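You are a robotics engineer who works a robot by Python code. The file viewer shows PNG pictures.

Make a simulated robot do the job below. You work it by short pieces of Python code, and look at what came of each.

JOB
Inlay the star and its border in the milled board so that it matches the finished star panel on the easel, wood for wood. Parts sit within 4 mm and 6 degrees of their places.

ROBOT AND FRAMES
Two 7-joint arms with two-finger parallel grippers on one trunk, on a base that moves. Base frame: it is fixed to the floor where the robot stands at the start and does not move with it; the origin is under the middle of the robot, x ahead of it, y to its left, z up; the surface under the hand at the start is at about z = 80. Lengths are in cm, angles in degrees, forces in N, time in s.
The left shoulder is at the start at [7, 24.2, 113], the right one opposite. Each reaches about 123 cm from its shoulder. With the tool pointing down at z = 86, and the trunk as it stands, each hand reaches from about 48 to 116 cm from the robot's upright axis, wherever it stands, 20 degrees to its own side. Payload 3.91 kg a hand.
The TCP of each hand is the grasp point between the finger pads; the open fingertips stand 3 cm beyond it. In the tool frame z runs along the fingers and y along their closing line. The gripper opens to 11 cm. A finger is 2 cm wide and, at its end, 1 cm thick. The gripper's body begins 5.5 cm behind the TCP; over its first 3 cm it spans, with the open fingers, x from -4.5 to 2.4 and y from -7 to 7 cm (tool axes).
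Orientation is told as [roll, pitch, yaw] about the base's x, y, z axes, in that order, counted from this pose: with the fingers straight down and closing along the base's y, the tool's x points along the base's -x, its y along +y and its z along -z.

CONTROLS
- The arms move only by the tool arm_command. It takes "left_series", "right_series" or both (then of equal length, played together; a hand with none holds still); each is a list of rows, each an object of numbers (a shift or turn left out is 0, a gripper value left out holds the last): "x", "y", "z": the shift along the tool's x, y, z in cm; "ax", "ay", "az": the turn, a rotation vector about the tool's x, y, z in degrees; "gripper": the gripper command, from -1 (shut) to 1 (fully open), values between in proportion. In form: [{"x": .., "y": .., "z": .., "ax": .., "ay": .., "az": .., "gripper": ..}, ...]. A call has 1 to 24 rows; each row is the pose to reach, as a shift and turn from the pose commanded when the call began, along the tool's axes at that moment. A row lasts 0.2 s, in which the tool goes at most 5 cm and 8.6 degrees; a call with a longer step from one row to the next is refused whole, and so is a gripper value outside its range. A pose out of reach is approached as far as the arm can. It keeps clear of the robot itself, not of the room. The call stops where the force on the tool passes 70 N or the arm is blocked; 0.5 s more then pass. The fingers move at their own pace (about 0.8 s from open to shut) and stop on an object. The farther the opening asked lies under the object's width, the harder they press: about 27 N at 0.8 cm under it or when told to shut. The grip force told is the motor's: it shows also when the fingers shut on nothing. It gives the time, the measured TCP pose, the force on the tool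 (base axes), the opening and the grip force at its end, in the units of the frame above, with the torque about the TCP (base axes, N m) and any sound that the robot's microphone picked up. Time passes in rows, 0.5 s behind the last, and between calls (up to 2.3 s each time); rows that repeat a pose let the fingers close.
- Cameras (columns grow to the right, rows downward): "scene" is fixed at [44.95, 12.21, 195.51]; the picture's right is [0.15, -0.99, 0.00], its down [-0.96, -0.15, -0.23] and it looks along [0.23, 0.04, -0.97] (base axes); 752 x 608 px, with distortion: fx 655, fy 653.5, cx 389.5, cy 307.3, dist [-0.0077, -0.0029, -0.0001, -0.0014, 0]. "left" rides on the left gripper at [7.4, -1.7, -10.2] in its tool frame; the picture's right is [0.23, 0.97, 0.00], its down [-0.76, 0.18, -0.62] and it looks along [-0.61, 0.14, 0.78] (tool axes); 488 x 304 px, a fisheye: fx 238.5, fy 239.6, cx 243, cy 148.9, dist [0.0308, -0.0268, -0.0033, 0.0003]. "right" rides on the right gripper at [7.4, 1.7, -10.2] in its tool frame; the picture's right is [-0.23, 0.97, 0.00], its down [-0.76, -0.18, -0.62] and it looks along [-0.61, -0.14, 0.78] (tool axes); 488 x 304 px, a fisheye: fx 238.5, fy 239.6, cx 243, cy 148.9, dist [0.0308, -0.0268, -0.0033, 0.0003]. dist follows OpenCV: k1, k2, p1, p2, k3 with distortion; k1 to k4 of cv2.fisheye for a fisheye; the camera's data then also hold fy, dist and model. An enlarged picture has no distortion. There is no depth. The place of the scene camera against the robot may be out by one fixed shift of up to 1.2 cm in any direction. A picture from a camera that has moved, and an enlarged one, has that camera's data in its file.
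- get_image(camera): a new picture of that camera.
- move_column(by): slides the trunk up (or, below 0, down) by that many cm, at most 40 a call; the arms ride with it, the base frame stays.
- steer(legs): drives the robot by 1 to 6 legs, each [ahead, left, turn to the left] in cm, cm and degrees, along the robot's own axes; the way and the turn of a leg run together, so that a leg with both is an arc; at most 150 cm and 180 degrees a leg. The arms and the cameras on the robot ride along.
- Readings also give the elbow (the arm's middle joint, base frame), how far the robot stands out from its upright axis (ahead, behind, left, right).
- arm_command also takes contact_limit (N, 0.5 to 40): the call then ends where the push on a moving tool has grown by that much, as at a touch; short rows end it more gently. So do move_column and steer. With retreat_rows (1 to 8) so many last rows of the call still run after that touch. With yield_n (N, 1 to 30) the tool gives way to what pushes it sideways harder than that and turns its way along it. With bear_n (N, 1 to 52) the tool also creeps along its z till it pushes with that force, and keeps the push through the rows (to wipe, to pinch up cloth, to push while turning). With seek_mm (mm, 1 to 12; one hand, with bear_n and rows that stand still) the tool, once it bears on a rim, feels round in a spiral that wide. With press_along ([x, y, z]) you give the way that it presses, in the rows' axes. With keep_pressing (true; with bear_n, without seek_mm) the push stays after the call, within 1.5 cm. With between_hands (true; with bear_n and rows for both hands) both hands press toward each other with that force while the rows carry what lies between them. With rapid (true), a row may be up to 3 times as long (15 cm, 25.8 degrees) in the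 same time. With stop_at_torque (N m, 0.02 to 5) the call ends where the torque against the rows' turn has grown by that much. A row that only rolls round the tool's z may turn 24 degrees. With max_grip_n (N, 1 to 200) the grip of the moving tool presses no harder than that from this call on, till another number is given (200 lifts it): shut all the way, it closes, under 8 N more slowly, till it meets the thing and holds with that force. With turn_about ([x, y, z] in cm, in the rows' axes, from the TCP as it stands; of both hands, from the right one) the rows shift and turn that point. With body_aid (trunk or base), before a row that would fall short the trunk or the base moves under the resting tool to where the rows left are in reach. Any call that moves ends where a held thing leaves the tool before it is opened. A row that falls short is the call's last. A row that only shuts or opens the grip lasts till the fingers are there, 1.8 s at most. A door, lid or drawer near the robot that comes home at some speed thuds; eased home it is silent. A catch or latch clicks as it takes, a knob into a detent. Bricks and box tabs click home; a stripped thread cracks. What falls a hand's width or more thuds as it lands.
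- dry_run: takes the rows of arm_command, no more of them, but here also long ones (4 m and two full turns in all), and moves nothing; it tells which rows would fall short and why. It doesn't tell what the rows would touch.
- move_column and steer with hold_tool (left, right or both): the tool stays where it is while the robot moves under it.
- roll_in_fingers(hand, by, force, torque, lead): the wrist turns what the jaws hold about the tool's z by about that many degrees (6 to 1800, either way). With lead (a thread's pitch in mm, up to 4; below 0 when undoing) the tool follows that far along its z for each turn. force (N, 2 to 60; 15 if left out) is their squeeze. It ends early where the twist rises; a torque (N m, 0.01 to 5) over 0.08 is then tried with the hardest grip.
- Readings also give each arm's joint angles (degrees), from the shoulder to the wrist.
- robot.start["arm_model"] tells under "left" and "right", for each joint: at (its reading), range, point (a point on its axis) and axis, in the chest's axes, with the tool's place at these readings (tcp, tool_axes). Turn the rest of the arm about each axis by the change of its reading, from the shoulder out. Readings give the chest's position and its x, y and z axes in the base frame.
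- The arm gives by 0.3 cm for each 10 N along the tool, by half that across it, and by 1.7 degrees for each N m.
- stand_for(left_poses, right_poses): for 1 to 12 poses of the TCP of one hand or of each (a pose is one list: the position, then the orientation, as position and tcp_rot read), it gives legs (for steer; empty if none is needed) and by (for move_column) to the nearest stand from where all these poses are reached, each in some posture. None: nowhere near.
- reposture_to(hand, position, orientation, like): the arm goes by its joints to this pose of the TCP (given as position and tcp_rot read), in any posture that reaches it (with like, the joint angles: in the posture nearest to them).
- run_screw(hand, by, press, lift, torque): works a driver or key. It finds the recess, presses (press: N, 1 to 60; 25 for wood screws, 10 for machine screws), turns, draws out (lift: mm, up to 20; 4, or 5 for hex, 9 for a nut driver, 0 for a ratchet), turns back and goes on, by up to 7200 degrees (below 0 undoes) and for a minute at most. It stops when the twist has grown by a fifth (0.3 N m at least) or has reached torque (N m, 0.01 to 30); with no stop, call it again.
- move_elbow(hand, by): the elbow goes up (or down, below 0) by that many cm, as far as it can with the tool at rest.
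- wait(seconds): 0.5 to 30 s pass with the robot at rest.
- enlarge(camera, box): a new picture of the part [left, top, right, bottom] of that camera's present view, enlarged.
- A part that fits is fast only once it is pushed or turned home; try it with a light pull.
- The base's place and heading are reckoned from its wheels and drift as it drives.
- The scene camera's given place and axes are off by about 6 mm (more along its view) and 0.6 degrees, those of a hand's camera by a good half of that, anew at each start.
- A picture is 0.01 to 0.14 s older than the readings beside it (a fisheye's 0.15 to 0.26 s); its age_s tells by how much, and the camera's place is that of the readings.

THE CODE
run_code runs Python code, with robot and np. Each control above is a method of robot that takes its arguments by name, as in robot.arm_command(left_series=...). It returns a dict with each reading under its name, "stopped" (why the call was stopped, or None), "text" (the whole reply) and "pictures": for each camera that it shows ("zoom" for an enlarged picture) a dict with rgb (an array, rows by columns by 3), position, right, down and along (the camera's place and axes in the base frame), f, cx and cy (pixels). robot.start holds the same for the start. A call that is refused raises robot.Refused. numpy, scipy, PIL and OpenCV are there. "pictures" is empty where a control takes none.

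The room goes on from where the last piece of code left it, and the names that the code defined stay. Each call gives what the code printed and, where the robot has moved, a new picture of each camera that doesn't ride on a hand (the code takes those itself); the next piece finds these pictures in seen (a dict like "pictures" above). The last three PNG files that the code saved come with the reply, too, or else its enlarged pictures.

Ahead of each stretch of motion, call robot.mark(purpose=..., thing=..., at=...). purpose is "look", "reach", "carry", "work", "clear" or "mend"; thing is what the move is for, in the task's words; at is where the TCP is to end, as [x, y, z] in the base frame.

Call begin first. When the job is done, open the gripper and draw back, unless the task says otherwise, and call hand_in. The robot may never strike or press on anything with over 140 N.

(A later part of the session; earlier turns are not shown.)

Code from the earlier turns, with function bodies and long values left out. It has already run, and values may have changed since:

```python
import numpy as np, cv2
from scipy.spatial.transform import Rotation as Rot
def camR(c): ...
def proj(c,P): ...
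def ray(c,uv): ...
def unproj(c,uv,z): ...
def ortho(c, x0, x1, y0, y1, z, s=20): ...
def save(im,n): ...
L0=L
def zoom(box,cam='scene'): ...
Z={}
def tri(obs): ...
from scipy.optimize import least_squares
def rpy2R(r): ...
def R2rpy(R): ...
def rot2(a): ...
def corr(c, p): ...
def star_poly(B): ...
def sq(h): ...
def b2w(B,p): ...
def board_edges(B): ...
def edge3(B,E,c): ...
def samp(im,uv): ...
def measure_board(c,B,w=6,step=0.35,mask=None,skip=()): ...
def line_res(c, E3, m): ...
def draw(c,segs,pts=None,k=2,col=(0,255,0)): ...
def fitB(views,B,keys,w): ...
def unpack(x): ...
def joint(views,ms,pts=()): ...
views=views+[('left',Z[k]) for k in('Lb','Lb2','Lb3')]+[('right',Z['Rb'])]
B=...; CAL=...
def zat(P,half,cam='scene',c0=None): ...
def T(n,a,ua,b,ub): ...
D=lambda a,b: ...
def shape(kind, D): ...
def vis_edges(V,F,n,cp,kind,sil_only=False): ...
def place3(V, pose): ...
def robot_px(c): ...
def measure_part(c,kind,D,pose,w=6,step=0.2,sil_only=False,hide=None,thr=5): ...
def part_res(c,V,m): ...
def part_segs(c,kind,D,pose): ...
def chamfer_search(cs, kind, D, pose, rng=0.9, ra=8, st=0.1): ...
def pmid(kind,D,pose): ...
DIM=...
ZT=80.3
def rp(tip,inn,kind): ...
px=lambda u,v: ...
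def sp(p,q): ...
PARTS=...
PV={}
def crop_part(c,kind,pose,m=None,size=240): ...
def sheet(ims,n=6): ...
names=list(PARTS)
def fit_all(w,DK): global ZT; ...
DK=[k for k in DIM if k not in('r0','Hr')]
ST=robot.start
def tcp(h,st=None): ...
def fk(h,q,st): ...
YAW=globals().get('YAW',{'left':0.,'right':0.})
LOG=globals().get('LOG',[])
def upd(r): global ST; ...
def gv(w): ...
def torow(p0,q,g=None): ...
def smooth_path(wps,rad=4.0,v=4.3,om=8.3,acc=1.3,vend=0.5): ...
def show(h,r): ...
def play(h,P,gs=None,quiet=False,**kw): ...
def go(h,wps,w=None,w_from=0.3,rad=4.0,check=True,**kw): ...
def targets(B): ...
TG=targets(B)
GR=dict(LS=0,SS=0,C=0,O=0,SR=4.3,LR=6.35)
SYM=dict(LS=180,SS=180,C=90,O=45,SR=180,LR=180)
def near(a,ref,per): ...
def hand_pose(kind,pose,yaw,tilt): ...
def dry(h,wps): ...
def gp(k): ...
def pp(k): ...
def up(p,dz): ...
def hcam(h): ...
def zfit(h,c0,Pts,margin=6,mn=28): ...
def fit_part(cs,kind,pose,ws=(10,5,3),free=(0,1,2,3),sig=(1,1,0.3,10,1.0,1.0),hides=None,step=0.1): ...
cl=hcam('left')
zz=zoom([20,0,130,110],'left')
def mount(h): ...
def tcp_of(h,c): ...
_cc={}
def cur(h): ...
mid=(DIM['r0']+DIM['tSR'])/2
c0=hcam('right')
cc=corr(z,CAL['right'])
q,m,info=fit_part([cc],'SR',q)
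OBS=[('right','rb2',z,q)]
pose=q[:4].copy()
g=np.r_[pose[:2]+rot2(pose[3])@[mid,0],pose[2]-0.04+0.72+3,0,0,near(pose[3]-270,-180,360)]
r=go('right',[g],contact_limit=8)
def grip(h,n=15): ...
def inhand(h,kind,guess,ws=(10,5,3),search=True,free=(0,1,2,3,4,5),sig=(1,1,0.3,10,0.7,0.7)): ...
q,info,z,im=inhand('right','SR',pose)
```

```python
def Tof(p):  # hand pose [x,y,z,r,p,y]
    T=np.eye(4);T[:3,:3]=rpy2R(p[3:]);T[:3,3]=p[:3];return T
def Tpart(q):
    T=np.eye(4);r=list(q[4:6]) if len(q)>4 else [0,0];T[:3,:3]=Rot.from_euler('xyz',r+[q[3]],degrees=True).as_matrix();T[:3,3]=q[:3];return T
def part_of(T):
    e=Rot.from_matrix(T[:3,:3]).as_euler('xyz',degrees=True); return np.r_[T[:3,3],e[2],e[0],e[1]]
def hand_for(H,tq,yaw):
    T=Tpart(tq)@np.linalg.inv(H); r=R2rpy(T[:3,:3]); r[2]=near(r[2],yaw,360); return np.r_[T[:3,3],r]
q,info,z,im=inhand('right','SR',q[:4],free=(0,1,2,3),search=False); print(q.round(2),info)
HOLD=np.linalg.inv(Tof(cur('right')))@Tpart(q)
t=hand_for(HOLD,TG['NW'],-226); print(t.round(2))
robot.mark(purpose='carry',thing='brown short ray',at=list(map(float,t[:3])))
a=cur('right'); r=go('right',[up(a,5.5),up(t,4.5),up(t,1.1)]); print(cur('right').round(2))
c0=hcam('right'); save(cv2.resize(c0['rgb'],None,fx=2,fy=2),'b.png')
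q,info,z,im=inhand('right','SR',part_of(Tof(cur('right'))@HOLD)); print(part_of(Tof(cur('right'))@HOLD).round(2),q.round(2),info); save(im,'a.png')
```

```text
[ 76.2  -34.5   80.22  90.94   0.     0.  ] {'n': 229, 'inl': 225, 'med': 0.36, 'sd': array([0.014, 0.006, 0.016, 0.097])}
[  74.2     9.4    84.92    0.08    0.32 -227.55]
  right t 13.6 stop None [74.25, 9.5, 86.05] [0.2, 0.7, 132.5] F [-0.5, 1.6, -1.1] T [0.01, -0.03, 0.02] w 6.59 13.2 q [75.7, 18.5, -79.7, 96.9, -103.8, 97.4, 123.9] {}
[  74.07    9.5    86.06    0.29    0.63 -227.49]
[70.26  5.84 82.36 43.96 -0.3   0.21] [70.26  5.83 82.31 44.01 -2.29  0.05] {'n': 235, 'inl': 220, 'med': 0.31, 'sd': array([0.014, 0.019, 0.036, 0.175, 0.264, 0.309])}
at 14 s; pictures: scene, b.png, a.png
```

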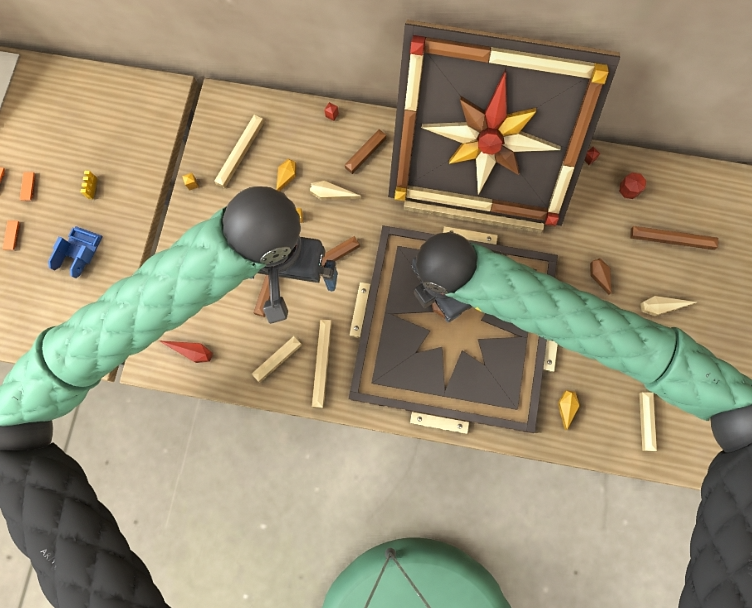

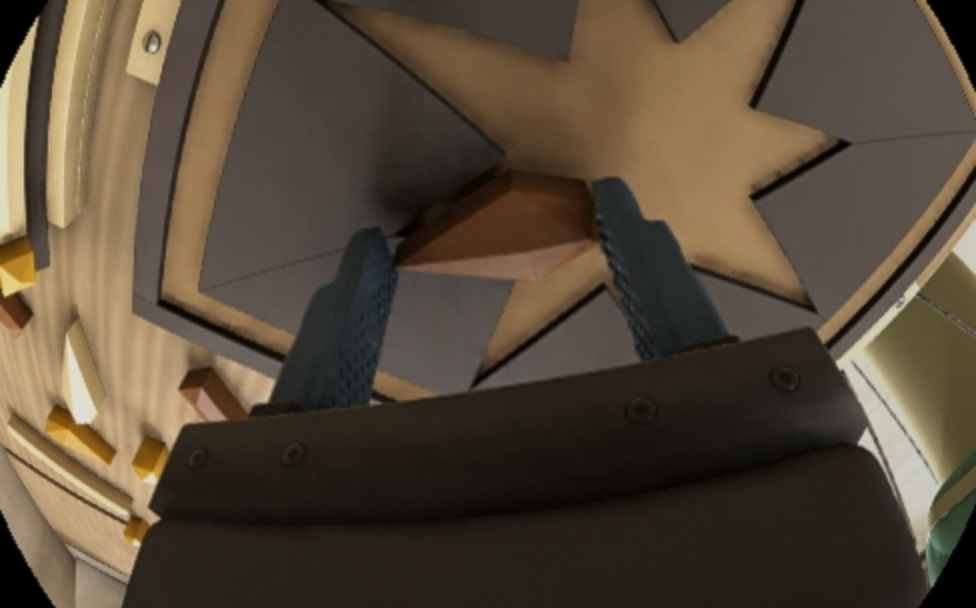

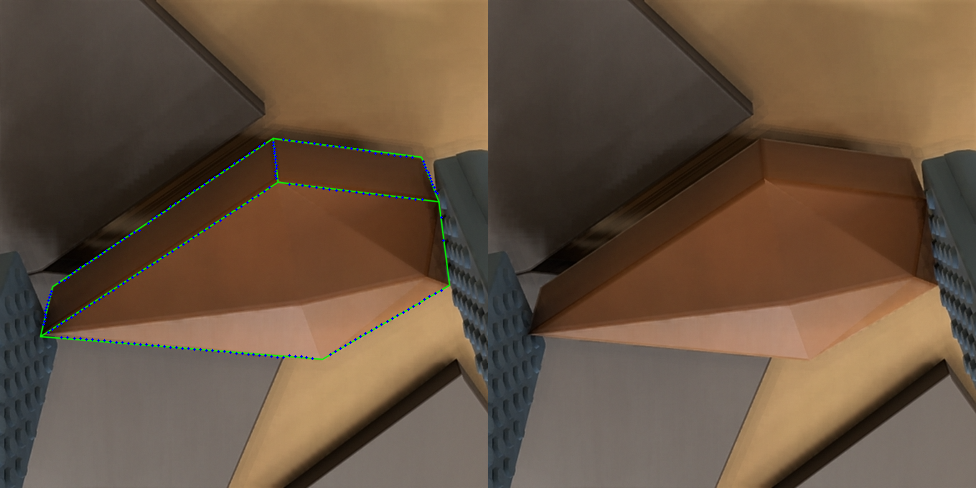

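```python
PLACED={}
def box(x0,x1,y0,y1,z0,z1): return np.array([(x,y,z) for x in(x0,x1) for y in(y0,y1) for z in(z0,z1)],float)
def hull_mask(c,Vs,dil=7):
    m=np.zeros(c['rgb'].shape[:2],np.uint8)
    for V in Vs:
        if (((V-c['position'])@np.array(c['along']))<0.3).any(): continue
        uv=np.clip(proj(c,V),-2e4,2e4); cv2.fillConvexPoly(m,cv2.convexHull(np.round(uv).astype(np.int32)),1)
    return cv2.dilate(m,np.ones((dil,dil),np.uint8)) if dil else m
def hand_solids(h,body_only=False):
    T=Tof(cur(h)); w=ST[h+'_gripper_width']/2
    Bx=[box(-4.5,2.55,-5.6,5.6,-8.5,-5.3)]
    if not body_only:
        for s in(-1,1): Bx+=[box(-0.9,1.25,s*w,s*(w+1.1),-5.5,3.05),box(-0.9,1.25,s*w,s*(w+1.7),-5.5,0.3)]
    return [V@T[:3,:3].T+T[:3,3] for V in Bx]
def board_views(h,solids,w=7,boxes=([60,0,245,185],[243,0,428,185],[150,30,340,215],[10,50,180,220],[310,20,470,180]),Bq=None):
    out=[]
    for bx in boxes:
        z=zoom(bx,h); cc=corr(z,CAL[h]); hm=hull_mask(cc,solids,11); out.append([z,hm,None])
    return remeasure(h,out,w,Bq or B)
def remeasure(h,out,w,Bq):
    for o in out:
        cc=corr(o[0],CAL[h]); m=measure_board(cc,Bq,w,step=0.3)
        o[2]=m[o[1][m[:,2].astype(int),m[:,1].astype(int)]==0]
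    return out
def local_board(h,vs,at,sig_t=0.15):
    cs=[corr(v[0],CAL[h]) for v in vs]
    def mk(x):
        b=dict(B);b['x']+=x[0];b['y']+=x[1];b['z']+=x[2];b['yaw']+=x[3]; return b
    def f(x):
        b=mk(x);E=board_edges(b)
        r=np.concatenate([line_res(c,edge3(b,E,c)[0],v[2])*300 for c,v in zip(cs,vs)])
        return np.r_[np.sign(r)*0.4*np.sqrt(np.log1p((r/0.4)**2)),x/np.array([.3,.3,.3,.5])]
    s=least_squares(f,np.zeros(4)); return mk(s.x),s.x,len(s.fun),np.median(abs(s.fun))
def solids_now(h,kind=None,q=None):
    S=hand_solids(h)+[place3(shape(PARTS[k][0],DIM)[0],p) for k,p in PLACED.items()]
    if kind: S.append(place3(shape(kind,DIM)[0],q))
    return S
vs=board_views('right',solids_now('right','SR',q),w=10)
b,x,n,med=local_board('right',vs,None); vs=remeasure('right',vs,4,b); b,x,n,med=local_board('right',vs,None); print(x.round(3),n,med)
save(sheet([draw(corr(v[0],CAL['right']),edge3(b,board_edges(b),v[0])[0],v[2],k=1) for v in vs],3),'a.png')
VIEWS=list(views); MS=[measure_board(corr(c,CAL[n]),B,3) for n,c in VIEWS]
def add_views(h,vs):
    for v in vs:
        if len(v[2])>10:
            c={k:a for k,a in v[0].items() if k!='rgb'}; VIEWS.append((h,c)); MS.append(v[2][::2])
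add_views('right',vs)
B2,CAL2=joint(VIEWS,MS)
```

```text
[ 0.015 -0.054  0.258  0.156] 513 0.04720309986533222
{'x': 70.382, 'y': 5.636, 'yaw': -1.057, 'z': 81.98, 'd': 0.487, 'a': 12.729, 'b': 14.703, 'R1': 11.783, 'R2': 8.73, 'rn': 4.565, 'an': 22.5} 0.03928120440042558
{'scene': array([ 0.14,  0.21,  0.62,  0.24, -0.68, -0.24]), 'left': array([-0.23,  0.17, -0.07,  0.1 ,  0.1 , -0.22]), 'right': array([ 0.01, -0.14,  0.01,  0.13, -0.19,  0.15])}
[0.05 0.05 0.15 0.19 0.02 0.04 0.05 0.06 0.04 0.02 0.19 0.15 0.33 0.06 0.09 0.14 0.13 0.13 0.15 0.11 0.13 0.13 0.06 0.12 0.14 0.13 0.11 0.12]
at 14 s; pictures: a.png
```

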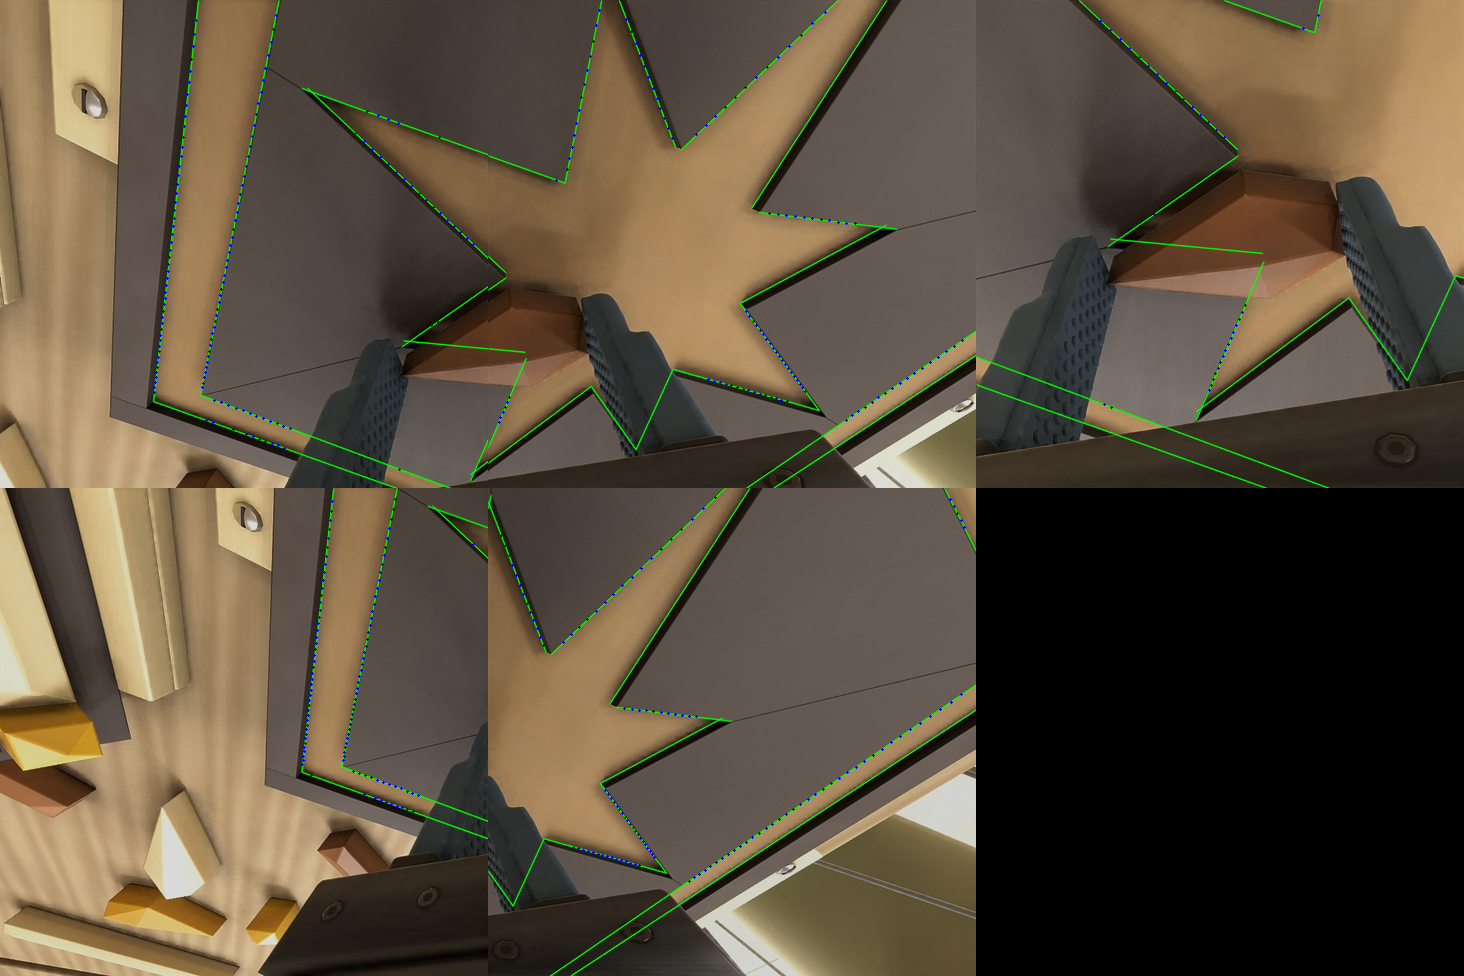

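```python
src=open('lib2.py').read().replace("if not (a[0]-a[2]<0.30*a[0]+4 and a[0]>a[2]-6 and a[0]<175): continue","if not ((a[0]-a[2]<0.30*a[0]+4 or a[0]<0.5*b[0]) and a[0]>a[2]-6 and a[0]<175): continue").replace("g[j,k]<6","g[j,k]<4")
open('lib2.py','w').write(src); exec(src)
B,CAL=B2,CAL2
vs=remeasure('right',vs,4,B)
VIEWS=list(views); MS=[measure_board(corr(c,CAL[n]),B,3) for n,c in VIEWS]; add_views('right',vs); print([len(m) for m in MS])
B,CAL=joint(VIEWS,MS)
b,x,n,med=local_board('right',vs,None); print(x.round(3),n,med)
PV['rb2']=[('right',OBS[0][2])]; PARTS['rb2'][1]=OBS[0][3][:4].copy()
for k in DIM: DIM[k]*=0.995
ZT=80.4
for k in names:
    PARTS[k][1][2]=ZT
    PARTS[k][1]=chamfer_search([corr(c,CAL[n]) for n,c in PV[k]],PARTS[k][0],DIM,PARTS[k][1],rng=0.3,ra=0.01,st=0.05)
for w in(7,4,3): ms=fit_all(w,DK)
for k in names: print(k,PARTS[k][1].round(2))
q,info,z,im=inhand('right','SR',q); print(q.round(2),info)
```

```text
[265, 223, 231, 216, 556, 756, 736, 296, 608, 79, 88, 29, 57, 94]
{'x': 70.374, 'y': 5.616, 'yaw': -1.063, 'z': 82.006, 'd': 0.483, 'a': 12.717, 'b': 14.688, 'R1': 11.77, 'R2': 8.72, 'rn': 4.559, 'an': 22.5} 0.0398960264555728
{'scene': array([ 0.17,  0.22,  0.71,  0.24, -0.68, -0.23]), 'left': array([-0.27,  0.16, -0.07,  0.1 ,  0.1 , -0.22]), 'right': array([ 0.04, -0.14, -0.  ,  0.14, -0.22,  0.13])}
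[0.05 0.05 0.15 0.19 0.02 0.04 0.05 0.06 0.04 0.02 0.19 0.15 0.31 0.06 0.09 0.14 0.12 0.13 0.15 0.11 0.13 0.13 0.06 0.11 0.14 0.11 0.1  0.12]
[ 0.001 -0.004  0.007  0.033] 696 0.06654979167247865
{'LLS': 15.354, 'LSS': 9.803, 'w': 1.876, 'h': 1.466, 'H': 1.774, 'e': 0.886, 'wc': 1.865, 'hc': 2.61, 'Hc': 3.215, 'wo': 3.723, 'ho': 3.163, 'Ho': 3.885, 'r0': 1.97, 'wi': 1.512, 'sLR': 4.213, 'wLR': 3.371, 'tLR': 11.556, 'sSR': 4.195, 'wSR': 3.366, 'tSR': 8.546, 'Hr': 1.99} 80.39785123211395 0.29830693265464137
{'LLS': 15.355, 'LSS': 9.803, 'w': 1.877, 'h': 1.464, 'H': 1.768, 'e': 0.888, 'wc': 1.867, 'hc': 2.609, 'Hc': 3.208, 'wo': 3.723, 'ho': 3.16, 'Ho': 3.899, 'r0': 1.97, 'wi': 1.518, 'sLR': 4.22, 'wLR': 3.37, 'tLR': 11.562, 'sSR': 4.194, 'wSR': 3.366, 'tSR': 8.546, 'Hr': 1.99} 80.3987975787423 0.28440517064720866
{'LLS': 15.355, 'LSS': 9.802, 'w': 1.877, 'h': 1.462, 'H': 1.766, 'e': 0.885, 'wc': 1.867, 'hc': 2.614, 'Hc': 3.217, 'wo': 3.721, 'ho': 3.162, 'Ho': 3.925, 'r0': 1.97, 'wi': 1.519, 'sLR': 4.221, 'wLR': 3.369, 'tLR': 11.561, 'sSR': 4.197, 'wSR': 3.367, 'tSR': 8.548, 'Hr': 1.99} 80.3998996850937 0.2651747015060149
lc1 [ 97.59  50.73  80.4  -17.01]
lc2 [60.06 27.73 80.4   5.31]
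lb1 [74.46 39.6  80.4  -6.31]
lb2 [ 93.06 -31.54  80.4  -89.43]
sb1 [101.25  27.07  80.4  -31.91]
sb2 [ 80.03  29.28  80.4  -48.87]
sc1 [ 59.51  35.67  80.4  -37.55]
sc2 [ 59.08 -29.21  80.4    7.3 ]
cr1 [108.21  34.88  80.4  -19.06]
cr2 [106.74 -15.02  80.4   47.95]
cy1 [89.78 58.25 80.4  30.35]
cy2 [86.21 37.34 80.4  11.34]
O [101.69 -23.02  80.4   -1.67]
ry1 [ 98.87  39.97  80.4  166.03]
ry2 [ 63.98 -15.52  80.4  179.96]
rb1 [  88.18  -16.8    80.4  -151.56]
rb2 [ 76.1  -34.54  80.4   89.38]
rc1 [ 92.29  37.86  80.4  -91.69]
rc2 [ 68.97  58.71  80.4  -60.35]
rc3 [ 78.71 -24.9   80.4  -76.67]
rr [57.79 45.36 80.4  82.33]
[70.24  5.73 82.4  43.89 -2.69  0.02] {'n': 225, 'inl': 206, 'med': 0.2, 'sd': array([0.016, 0.02 , 0.037, 0.192, 0.248, 0.318])}
at 14 s; pictures: 128_zoom.png
```

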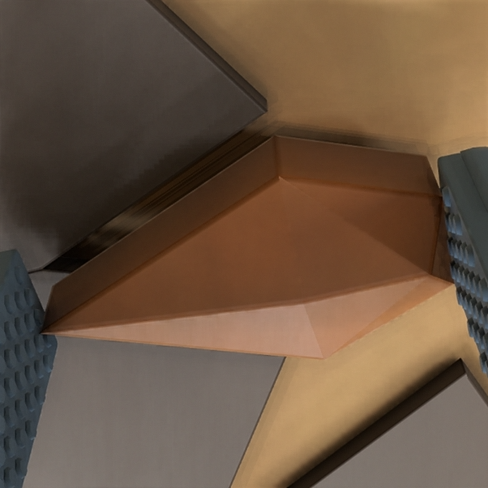

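```python
TG=targets(B)
def rel(q,t):
    d=rot2(-t[3])@(q[:2]-t[:2]); return np.r_[d,q[2]-t[2],(q[3]-t[3]+180)%360-180,q[4:6]]
def off(t,dx=0,dy=0,dz=0,da=0):
    q=np.array(t[:4],float); q[:2]+=rot2(t[3])@[dx,dy]; q[2]+=dz; q[3]+=da; return q
HOLD=np.linalg.inv(Tof(cur('right')))@Tpart(q)
def part_now(h): return part_of(Tof(cur(h))@HOLD)
def aim(h,tq,kind,level=0.0):
    # hand pose that brings the held part to tq; its small lean in the fingers is levelled by the share 'level'
    qn=part_now(h); t6=np.r_[tq[:4],qn[4:6]*(1-level)]; t6[3]=near(t6[3],qn[3],360)
    g=np.array([GR[kind],0,0,1.]); t6[2]+=(Tpart(tq[:4])@g)[2]-(Tpart(t6)@g)[2]
    return hand_for(HOLD,t6,cur(h)[5])
t=aim('right',off(TG['NW'],dx=-0.15,dz=0.68),'SR',0.5); print(cur('right').round(2),t.round(2))
r=go('right',[t]); print(cur('right').round(2), rel(part_now('right'),TG['NW']).round(2))
```

```text
[  74.07    9.5    86.06    0.29    0.63 -227.49] [  74.14    9.23   85.86    0.31   -0.72 -227.44]
  right t 14.3 stop None [74.53, 9.21, 85.78] [0.3, -0.7, 132.6] F [-0.1, 0.2, 0.7] T [0.01, -0.02, -0.01] w 6.59 13.6 q [75.2, 19.0, -79.2, 96.7, -103.0, 96.8, 123.2] {}
[  74.31    9.24   85.75    0.37   -0.85 -227.51] [-0.03 -0.1   0.57 -0.06 -1.21  0.06]
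at 14 s; pictures: scene
```

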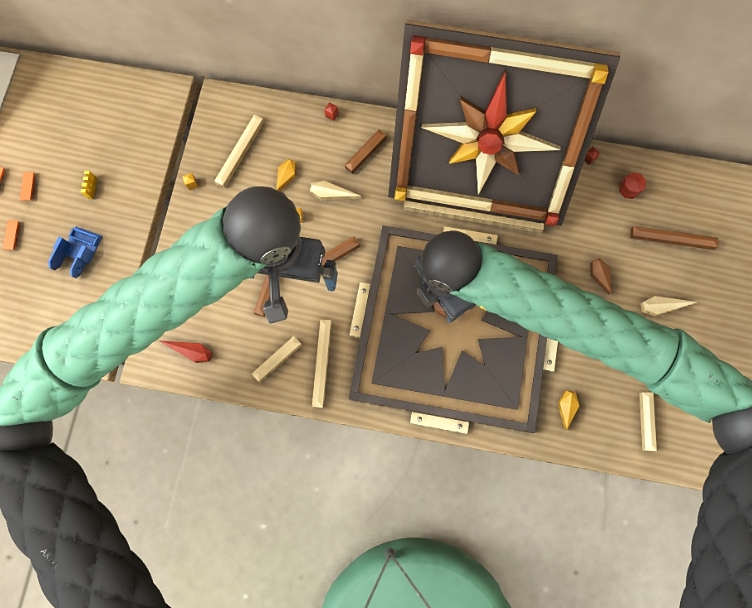

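```python
def raw(h):
    c=hcam(h); p,Rm=tcp_of(h,c); return np.r_[p,R2rpy(Rm)].round(3),c['age_s']
print(raw('right'),raw('right'))
for h_,P_,r_ in LOG: print(r_['clock'],np.round(P_,2),r_['right_position'],r_['chest position'],r_['chest axes'][0],r_['robot x, y, heading'],fk('right',r_['right_joint angles'],r_)[0].round(2))
r=upd(robot.wait(seconds=0.5)); show('right',r); print(raw('right'),r['chest position'],r['chest axes'][0])
q,info,z,im=inhand('right','SR',part_now('right'),search=False,ws=(6,3)); print(rel(q,TG['NW']).round(2),info)
vs=board_views('right',solids_now('right','SR',q),w=6); b,x,n,med=local_board('right',vs,None); print(x.round(3),n,med)
save(im,'a.png')
```

```text
(array([ 74.312,   9.238,  85.75 ,   0.367,  -0.846, 132.493]), 0.225) (array([ 74.312,   9.238,  85.75 ,   0.367,  -0.846, 132.493]), 0.225)
4.0 [ 72.51 -24.37  86.88   0.     0.   -89.56] [72.51, -24.39, 87.01] [1.04, 0.02, 113.15] [1.0, 0.0, -0.0092] [-0.04, -0.15, -0.0] [ 71.59 -24.35  87.91]
6.8 [  75.87  -29.2    86.48    0.      0.   -178.96] [75.97, -29.36, 86.33] [1.19, -0.06, 112.97] [1.0, 0.0, -0.0092] [-0.04, -0.15, -0.0] [ 75.22 -29.39  87.09]
8.2 [  76.07  -29.16   83.96    0.      0.   -180.51] [76.17, -29.14, 83.79] [1.19, -0.05, 112.97] [1.0, 0.0, -0.0092] [-0.04, -0.15, -0.0] [ 75.44 -29.24  84.6 ]
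13.6 [  74.2     9.4    86.02    0.08    0.32 -227.55] [74.25, 9.5, 86.05] [1.12, 0.26, 112.72] [0.9999, 0.0, -0.0101] [-0.04, -0.15, -0.0] [73.49  9.44 86.77]
14.3 [  74.14    9.23   85.86    0.31   -0.72 -227.44] [74.53, 9.21, 85.78] [1.12, 0.25, 112.72] [0.9999, 0.0, -0.0101] [-0.04, -0.15, -0.0] [73.63  9.08 86.53]
  right t 14.8 stop None [74.53, 9.2, 85.79] [0.3, -0.7, 132.6] F [-0.2, -0.2, -0.2] T [0.01, 0.01, 0.06] w 6.59 13.2 q [75.2, 19.0, -79.2, 96.7, -103.0, 96.8, 123.2] {}
(array([ 74.323,   9.225,  85.758,   0.373,  -0.831, 132.495]), 0.202) [1.12, 0.26, 112.72] [0.9999, 0.0, -0.0101]
[-0.03 -0.11  0.58 -0.02 -1.27  0.09] {'n': 231, 'inl': 204, 'med': 0.24, 'sd': array([0.016, 0.02 , 0.037, 0.202, 0.249, 0.319])}
[ 0.145  0.063 -0.184 -0.04 ] 656 0.0921642230259507
at 15 s; pictures: scene, a.png
```

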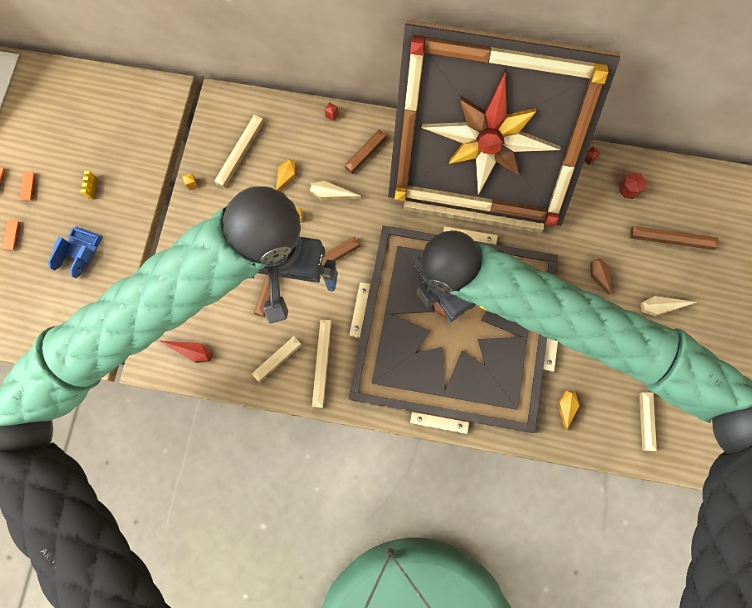

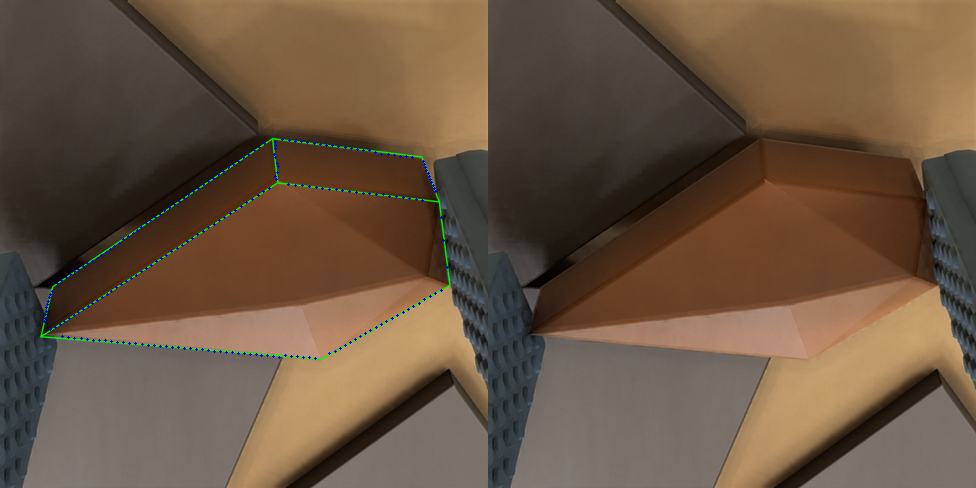

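```python
lib7='''
EST=globals().get('EST',{})
def fuse(h,pred=None,wp=0.5):
    c=cur(h); rd=np.r_[ST[h+'_position'],ST[h+'_tcp_rot']]; rd[5]=near(rd[5],c[5],360); e=(c+rd)/2
    if pred is not None: e[:3]=wp*pred[:3]+(1-wp)*e[:3]
    EST[h]=e; return e
def play(h,P,gs=None,quiet=False,**kw):
    P=np.array(P,float); n=len(P); k=int(np.ceil(n/24)); gs=gs if gs is not None else [None]*n
    start=EST[h].copy(); p0=start
    for idx in np.array_split(np.arange(n),k):
        rows=[torow(p0,P[i],gs[i]) for i in idx]
        r=robot.arm_command(**{h+'_series':rows},**kw); YAW[h]=P[idx[-1],5]; upd(r); LOG.append((h,P[idx[-1]],r)); p0=P[idx[-1]]
        if not quiet or r['stopped']: show(h,r)
        if r['stopped']: break
    d=np.linalg.norm(P[-1,:3]-start[:3])
    fuse(h,None if r['stopped'] else P[-1],0.9 if d<4 else 0.5)
    return r
def go(h,wps,w=None,w_from=0.3,rad=4.0,**kw):
    sk={k:kw.pop(k) for k in('v','om','acc','vend') if k in kw}
    P=smooth_path([EST[h]]+list(wps),rad,**sk); n=len(P)
    gs=None if w is None else [gv(w) if i>=int(w_from*n) else None for i in range(n)]
    return play(h,P,gs,**kw)
def sight(h,kind,tname,guess=None,ws=(8,4,3),free=(0,1,2,3,4,5),search=False,wb=(12,4)):
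    # the held part against the pocket, both from the same camera pose
    global HOLD,LAST
    g=part_of(Tof(cur(h))@HOLD) if guess is None else guess
    q,info,z,im=inhand(h,kind,g,ws=ws,search=search,free=free)
    vs=board_views(h,solids_now(h,kind,q),w=wb[0]); b,x,n,med=local_board(h,vs,None)
    vs=remeasure(h,vs,wb[1],b); b,x,n,med=local_board(h,vs,None)
    HOLD=np.linalg.inv(Tof(cur(h)))@Tpart(q)
    Tb=Tpart([B['x'],B['y'],B['z'],B['yaw']])@np.linalg.inv(Tpart([b['x'],b['y'],b['z'],b['yaw']]))
    T=Tb@Tof(cur(h)); r=R2rpy(T[:3,:3]); r[2]=near(r[2],YAW[h],360); EST[h]=np.r_[T[:3,3],r]
    qq=part_of(T@HOLD); e=rel(qq,TG[tname]); e[3]=e[3]-SYM[kind]*round(e[3]/SYM[kind])
    gpt=Tpart(qq)@[GR[kind],0,0,1]; eg=rel(np.r_[gpt[:3],qq[3:]],off(TG[tname],dx=GR[kind]))[:3]
    print('  sight',tname,'origin',e.round(2),'grip pt',eg.round(2),'part',info['n'],info['inl'],info['med'],'board',x.round(2),n,round(med,3))
    LAST=dict(h=h,vs=vs,b=b,q=q,z=z,im=im,e=e,eg=eg,qq=qq,kind=kind,cam=cur(h))
    return e
def aim(h,tq,kind,level=0.0):
    qn=part_of(Tof(EST[h])@HOLD); t6=np.r_[tq[:4],qn[4:6]*(1-level)]; t6[3]=near(t6[3],qn[3],SYM[kind] if kind not in('LR','SR') else 360)
    g=np.array([GR[kind],0,0,1.]); t6[2]+=(Tpart(tq[:4])@g)[2]-(Tpart(t6)@g)[2]
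    return hand_for(HOLD,t6,EST[h][5])
def line(a,b,n): return np.linspace(a,b,n+1)[1:]
'''
open('lib7.py','w').write(lib7); exec(lib7)
fuse('left'); fuse('right')
e=sight('right','SR','NW')
t1=aim('right',off(TG['NW'],dx=-0.15,dz=0.6),'SR'); t2=up(t1,-0.42)
r=play('right',[t1]+list(line(t1,t2,3)),contact_limit=4)
e=sight('right','SR','NW'); save(LAST['im'],'a.png')
```

```text
sight NW origin [-0.18 -0.07  0.77  0.07 -1.31  0.17] grip pt [-0.18 -0.06  0.76] part 223 197 0.2 board [ 0.15  0.06 -0.18 -0.03] 707 0.094
  right t 16.4 stop stopped in row 4 (right hand): the force on the tool changed by as much as was asked; the commanded pose now lies on the row's line, as far along as the tool got [74.49, 9.37, 85.21] [0.3, -0.7, 132.6] F [-0.2, -0.3, 1.2] T [0.05, 0.0, -0.03] w 6.59 12.5 q [74.9, 18.8, -79.4, 96.4, -103.4, 96.5, 123.0] {}
  sight NW origin [-0.    0.02  0.16  0.06 -1.29  0.13] grip pt [-0.    0.02  0.15] part 223 191 0.21 board [ 0.18  0.08 -0.06 -0.01] 681 0.084
at 16 s; pictures: scene, a.png
```

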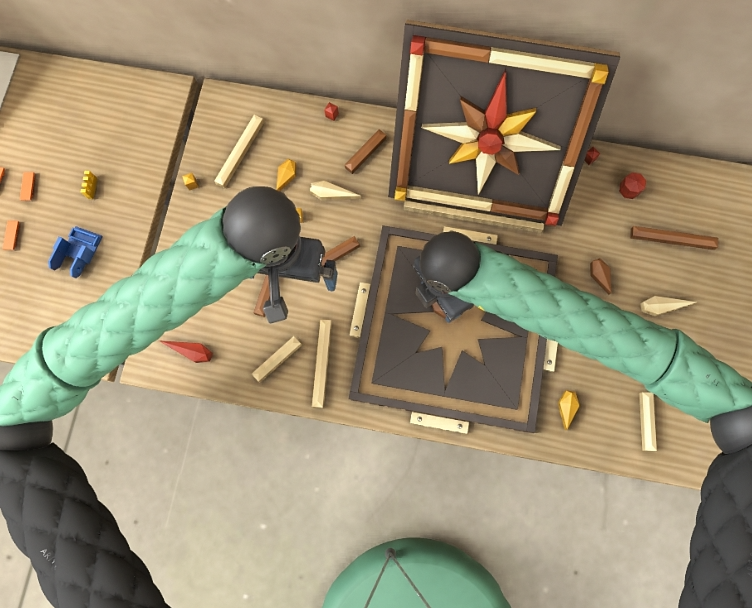

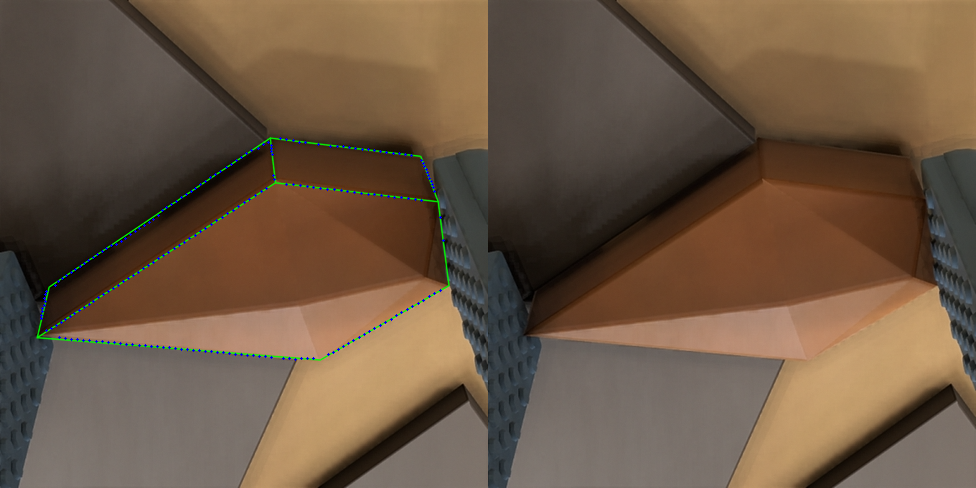

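```python
robot.mark(purpose='work',thing='brown short ray',at=list(map(float,up(EST['right'],-0.2)[:3])))
a=EST['right'].copy(); r=play('right',list(line(a,up(a,-0.25),3))+[up(a,-0.25)],contact_limit=8)
e=sight('right','SR','NW'); save(LAST['im'],'a.png')
```

```text
right t 17.4 stop None [74.49, 9.4, 85.16] [0.2, -0.7, 132.6] F [-0.8, 0.2, 5.2] T [0.06, -0.03, 0.01] w 6.59 12.8 q [74.8, 18.8, -79.5, 96.4, -103.5, 96.4, 123.0] {}
  sight NW origin [ 0.01  0.03  0.12 -0.05 -1.66 -0.16] grip pt [0.01 0.03 0.13] part 228 194 0.3 board [ 0.19  0.09 -0.09 -0.  ] 679 0.071
at 17 s; pictures: scene, a.png
```

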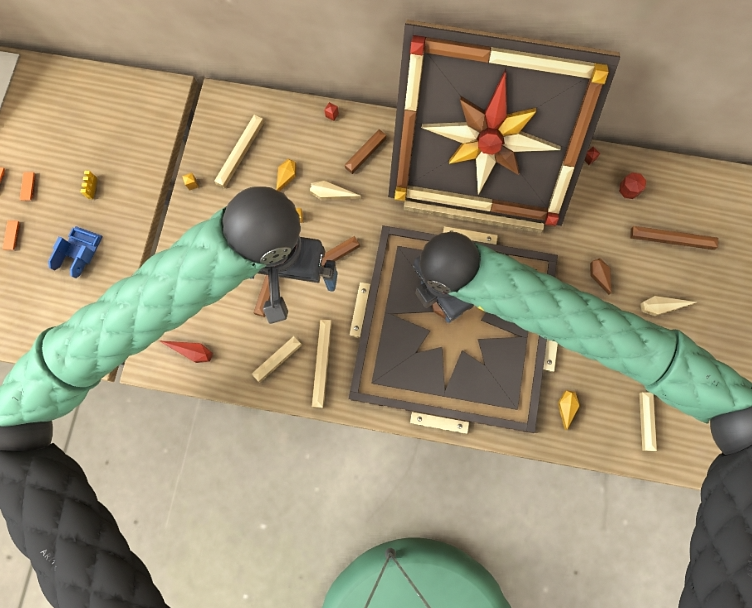

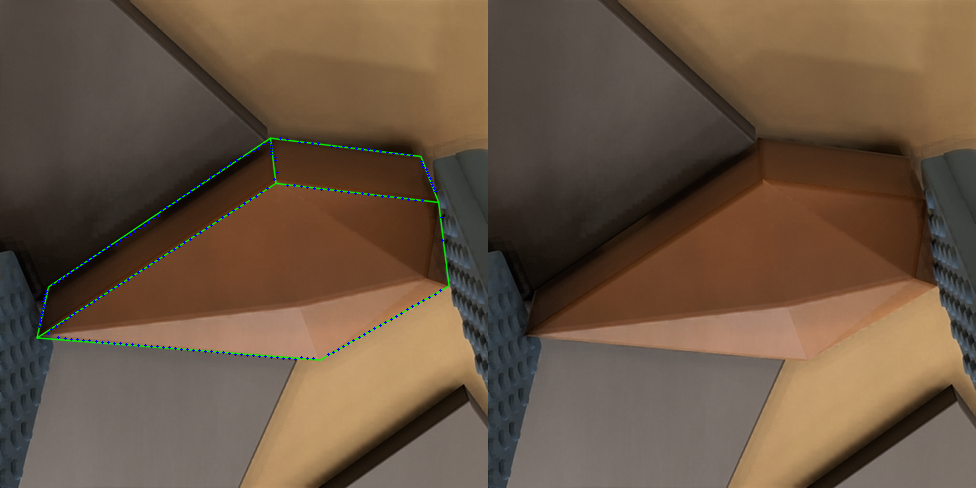

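```python
def release(h,extra=0.9,dz=0.1):
    a=EST[h].copy(); w=ST[h+'_gripper_width']+extra
    return play(h,[up(a,dz),up(a,dz)],[gv(w)]*2)
robot.mark(purpose='clear',thing='brown short ray',at=list(map(float,up(EST['right'],5)[:3])))
r=release('right',1.0)
e=sight('right','SR','NW',guess=part_now('right')); save(LAST['im'],'a.png')
```

```text
right t 18.9 stop None [74.51, 9.36, 85.02] [0.4, -0.8, 132.4] F [-0.1, 0.3, 1.1] T [0.0, -0.04, 0.01] w 7.59 0.0 q [74.8, 18.7, -79.5, 96.3, -103.4, 96.5, 123.0] {}
  sight NW origin [-0.01  0.03  0.17 -0.14 -0.12 -0.16] grip pt [-0.01  0.02  0.18] part 246 229 0.22 board [ 0.18  0.03 -0.16 -0.01] 677 0.049
at 19 s; pictures: scene, a.png
```

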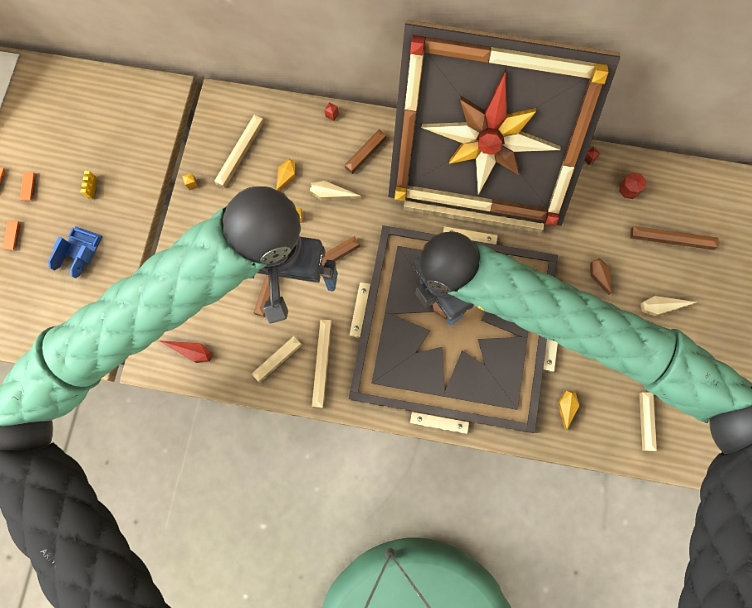

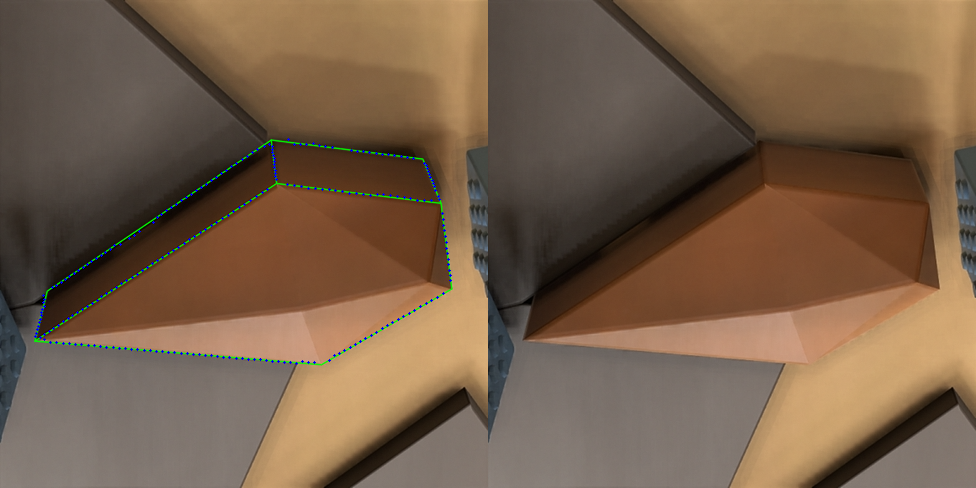

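```python
cc=corr(LAST['z'],CAL['right']); b=LAST['b']; q=LAST['q']; m=measure_part(cc,'SR',DIM,q,w=3,step=0.08)
for zf in (0,0.08,0.17):
    ks=['wi','sSR','wSR','tSR','h']
    def f(x):
        D=dict(DIM);D.update(zip(ks,x[3:])); V=place3(shape('SR',D)[0],[x[0],x[1],b['z']-b['d']+zf,x[2]]); return part_res(cc,V,m)
    s=least_squares(f,[q[0],q[1],q[3]]+[DIM[k] for k in ks],loss='cauchy',f_scale=0.6)
    print(zf,dict(zip(ks,s.x[3:].round(3))),np.median(abs(s.fun)).round(3),rel(np.r_[s.x[:2],0,s.x[2],0,0],np.r_[b['x'],b['y'],0,b['yaw']+45]).round(3))
print({k:round(DIM[k],3) for k in ks+['r0']})
# board shape from the close view alone
vs=LAST['vs']; cs=[corr(v[0],CAL['right']) for v in vs]; ks=['x','y','z','yaw','d','a','R1','R2','rn']
def f(x):
    bb=dict(b);bb.update(zip(ks,x));E=board_edges(bb)
    return np.concatenate([line_res(c,edge3(bb,E,c)[0],v[2])*300 for c,v in zip(cs,vs)])
s=least_squares(f,[b[k] for k in ks],loss='cauchy',f_scale=0.2); print(dict(zip(ks,s.x.round(3))),b,np.median(abs(s.fun)))
z1=zoom([240,70,310,140],'right'); z2=zoom([185,95,245,155],'right'); save(np.hstack([(255*(z_['rgb']/255.)**0.6).astype(np.uint8) for z_ in(z1,z2)]),'a.png')
```

```text
0 {'wi': np.float64(1.531), 'sSR': np.float64(4.233), 'wSR': np.float64(3.411), 'tSR': np.float64(8.651), 'h': np.float64(1.473)} 0.18 [-0.039  0.125  0.    -0.019  0.     0.   ]
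0.08 {'wi': np.float64(1.522), 'sSR': np.float64(4.22), 'wSR': np.float64(3.391), 'tSR': np.float64(8.611), 'h': np.float64(1.464)} 0.18 [-0.03   0.079  0.    -0.019  0.     0.   ]
0.17 {'wi': np.float64(1.512), 'sSR': np.float64(4.205), 'wSR': np.float64(3.368), 'tSR': np.float64(8.567), 'h': np.float64(1.455)} 0.18 [-0.02   0.028  0.    -0.019  0.     0.   ]
{'wi': np.float64(1.519), 'sSR': np.float64(4.197), 'wSR': np.float64(3.367), 'tSR': np.float64(8.548), 'h': np.float64(1.462), 'r0': 1.97}
{'x': np.float64(70.551), 'y': np.float64(5.647), 'z': np.float64(81.853), 'yaw': np.float64(-1.081), 'd': np.float64(0.493), 'a': np.float64(12.71), 'R1': np.float64(11.804), 'R2': np.float64(8.723), 'rn': np.float64(4.562)} {'x': np.float64(70.54940615412744), 'y': np.float64(5.646940214519164), 'yaw': np.float64(-1.0759721446095907), 'z': np.float64(81.84441114588803), 'd': np.float64(0.48258601142686713), 'a': np.float64(12.71682149050385), 'b': np.float64(14.687602054054473), 'R1': np.float64(11.77009934648466), 'R2': np.float64(8.719720995769652), 'rn': np.float64(4.55943829964065), 'an': 22.5} 0.03855702640761516
at 19 s; pictures: a.png
```

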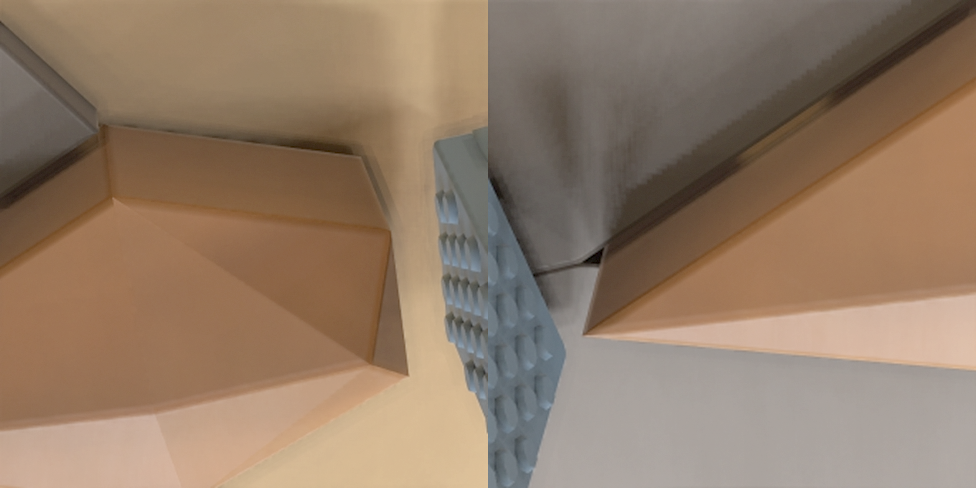

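```python
def reg(c,b):
    # camera re-expressed so that the locally fitted board b lies at the global board B
    Tb=Tpart([B['x'],B['y'],B['z'],B['yaw']])@np.linalg.inv(Tpart([b['x'],b['y'],b['z'],b['yaw']]))
    d=dict(c); d['position']=Tb[:3,:3]@c['position']+Tb[:3,3]
    for k in('right','down','along'): d[k]=Tb[:3,:3]@c[k]
    return d
def reg6(h,vs):
    def f(x):
        E=board_edges(B); r=[]
        for v in vs:
            c=corr(corr(v[0],CAL[h]),x); r.append(line_res(c,edge3(B,E,c)[0],v[2])*300)
        r=np.concatenate(r); return np.r_[np.sign(r)*0.3*np.sqrt(np.log1p((r/0.3)**2)),x/np.array([.4,.4,.4,.3,.3,.3])]
    s=least_squares(f,np.zeros(6)); print('reg6',h,s.x.round(3),len(s.fun),np.median(abs(s.fun)).round(3)); return s.x
xr=reg6('right',LAST['vs']); cR=corr(corr(LAST['z'],CAL['right']),xr)
sol=hand_solids('right')+hand_solids('left')+[place3(shape('SR',DIM)[0],LAST['qq'])]
vl=[]
for bx in([20,0,130,110],[80,0,190,130],[60,20,140,100]):
    z=zoom(bx,'left'); vl.append([z,hull_mask(corr(z,CAL['left']),sol,9),None])
vl=remeasure('left',vl,7,B); xl=reg6('left',vl)
c0=hcam('left'); zl=zfit('left',c0,place3(shape('SR',DIM)[0],LAST['qq']),4,20); cL=corr(corr(zl,CAL['left']),xl)
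save(np.hstack([draw(cL,part_segs(cL,'SR',DIM,LAST['qq'])+list(edge3(B,board_edges(B),cL)[0]),k=1),zl['rgb']]),'a.png')
```

```text
reg6 right [ 0.179  0.145 -0.088 -0.014 -0.021 -0.025] 679 0.037
reg6 left [ 0.017  0.012  0.074  0.086  0.075 -0.048] 801 0.054
at 19 s; pictures: a.png
```

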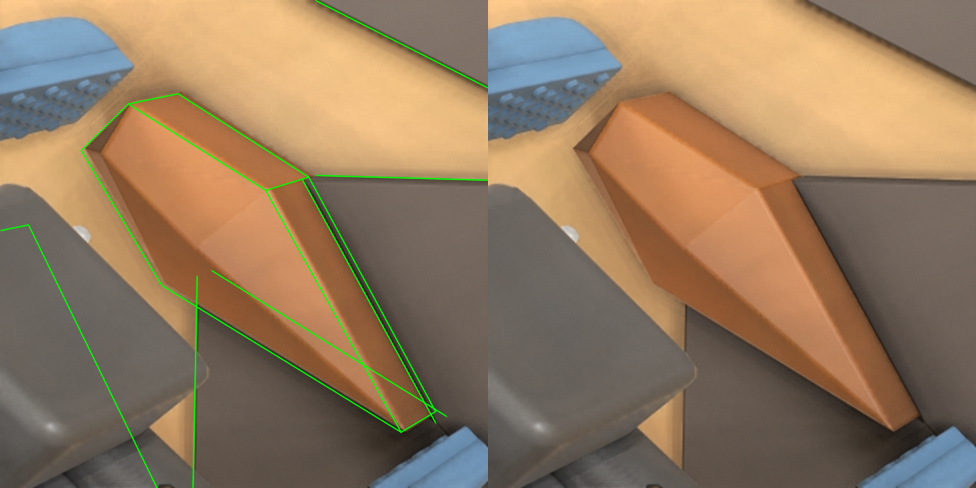

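```python
q=LAST['qq'].copy(); ks=['wi','sSR','wSR','tSR','h']; D=dict(DIM)
for w in(6,3,3):
    mm=[]
    for c in(cR,cL):
        m=measure_part(c,'SR',D,q,w=w,step=0.08); m=m[~((m[:,0]==3)|(m[:,1]==3))|((m[:,0]==3)&(m[:,1]==8)&False)]; mm.append(m)
    def f(x):
        d=dict(DIM);d.update(zip(ks,x[6:])); V=place3(shape('SR',d)[0],x[:6]); return np.concatenate([part_res(c,V,m) for c,m in zip((cR,cL),mm)])
    s=least_squares(f,list(q)+[D[k] for k in ks],loss='cauchy',f_scale=0.6); q=s.x[:6]; D.update(zip(ks,s.x[6:]))
    print(rel(q,TG['NW']).round(3),s.x[6:].round(3),np.median(abs(s.fun)).round(2))
save(np.hstack([draw(c,part_segs(c,'SR',D,q),m,k=1) for c,m in zip((cR,cL),mm)]),'a.png')
```

```text
[-0.026  0.079  0.062 -0.189  0.292 -0.078] [1.487 4.219 3.367 8.592 1.518] 0.17
[-0.025  0.083  0.062 -0.241  0.143 -0.171] [1.493 4.22  3.373 8.598 1.503] 0.17
[-0.024  0.084  0.065 -0.251  0.082 -0.213] [1.501 4.22  3.375 8.6   1.493] 0.16
at 19 s; pictures: a.png
```

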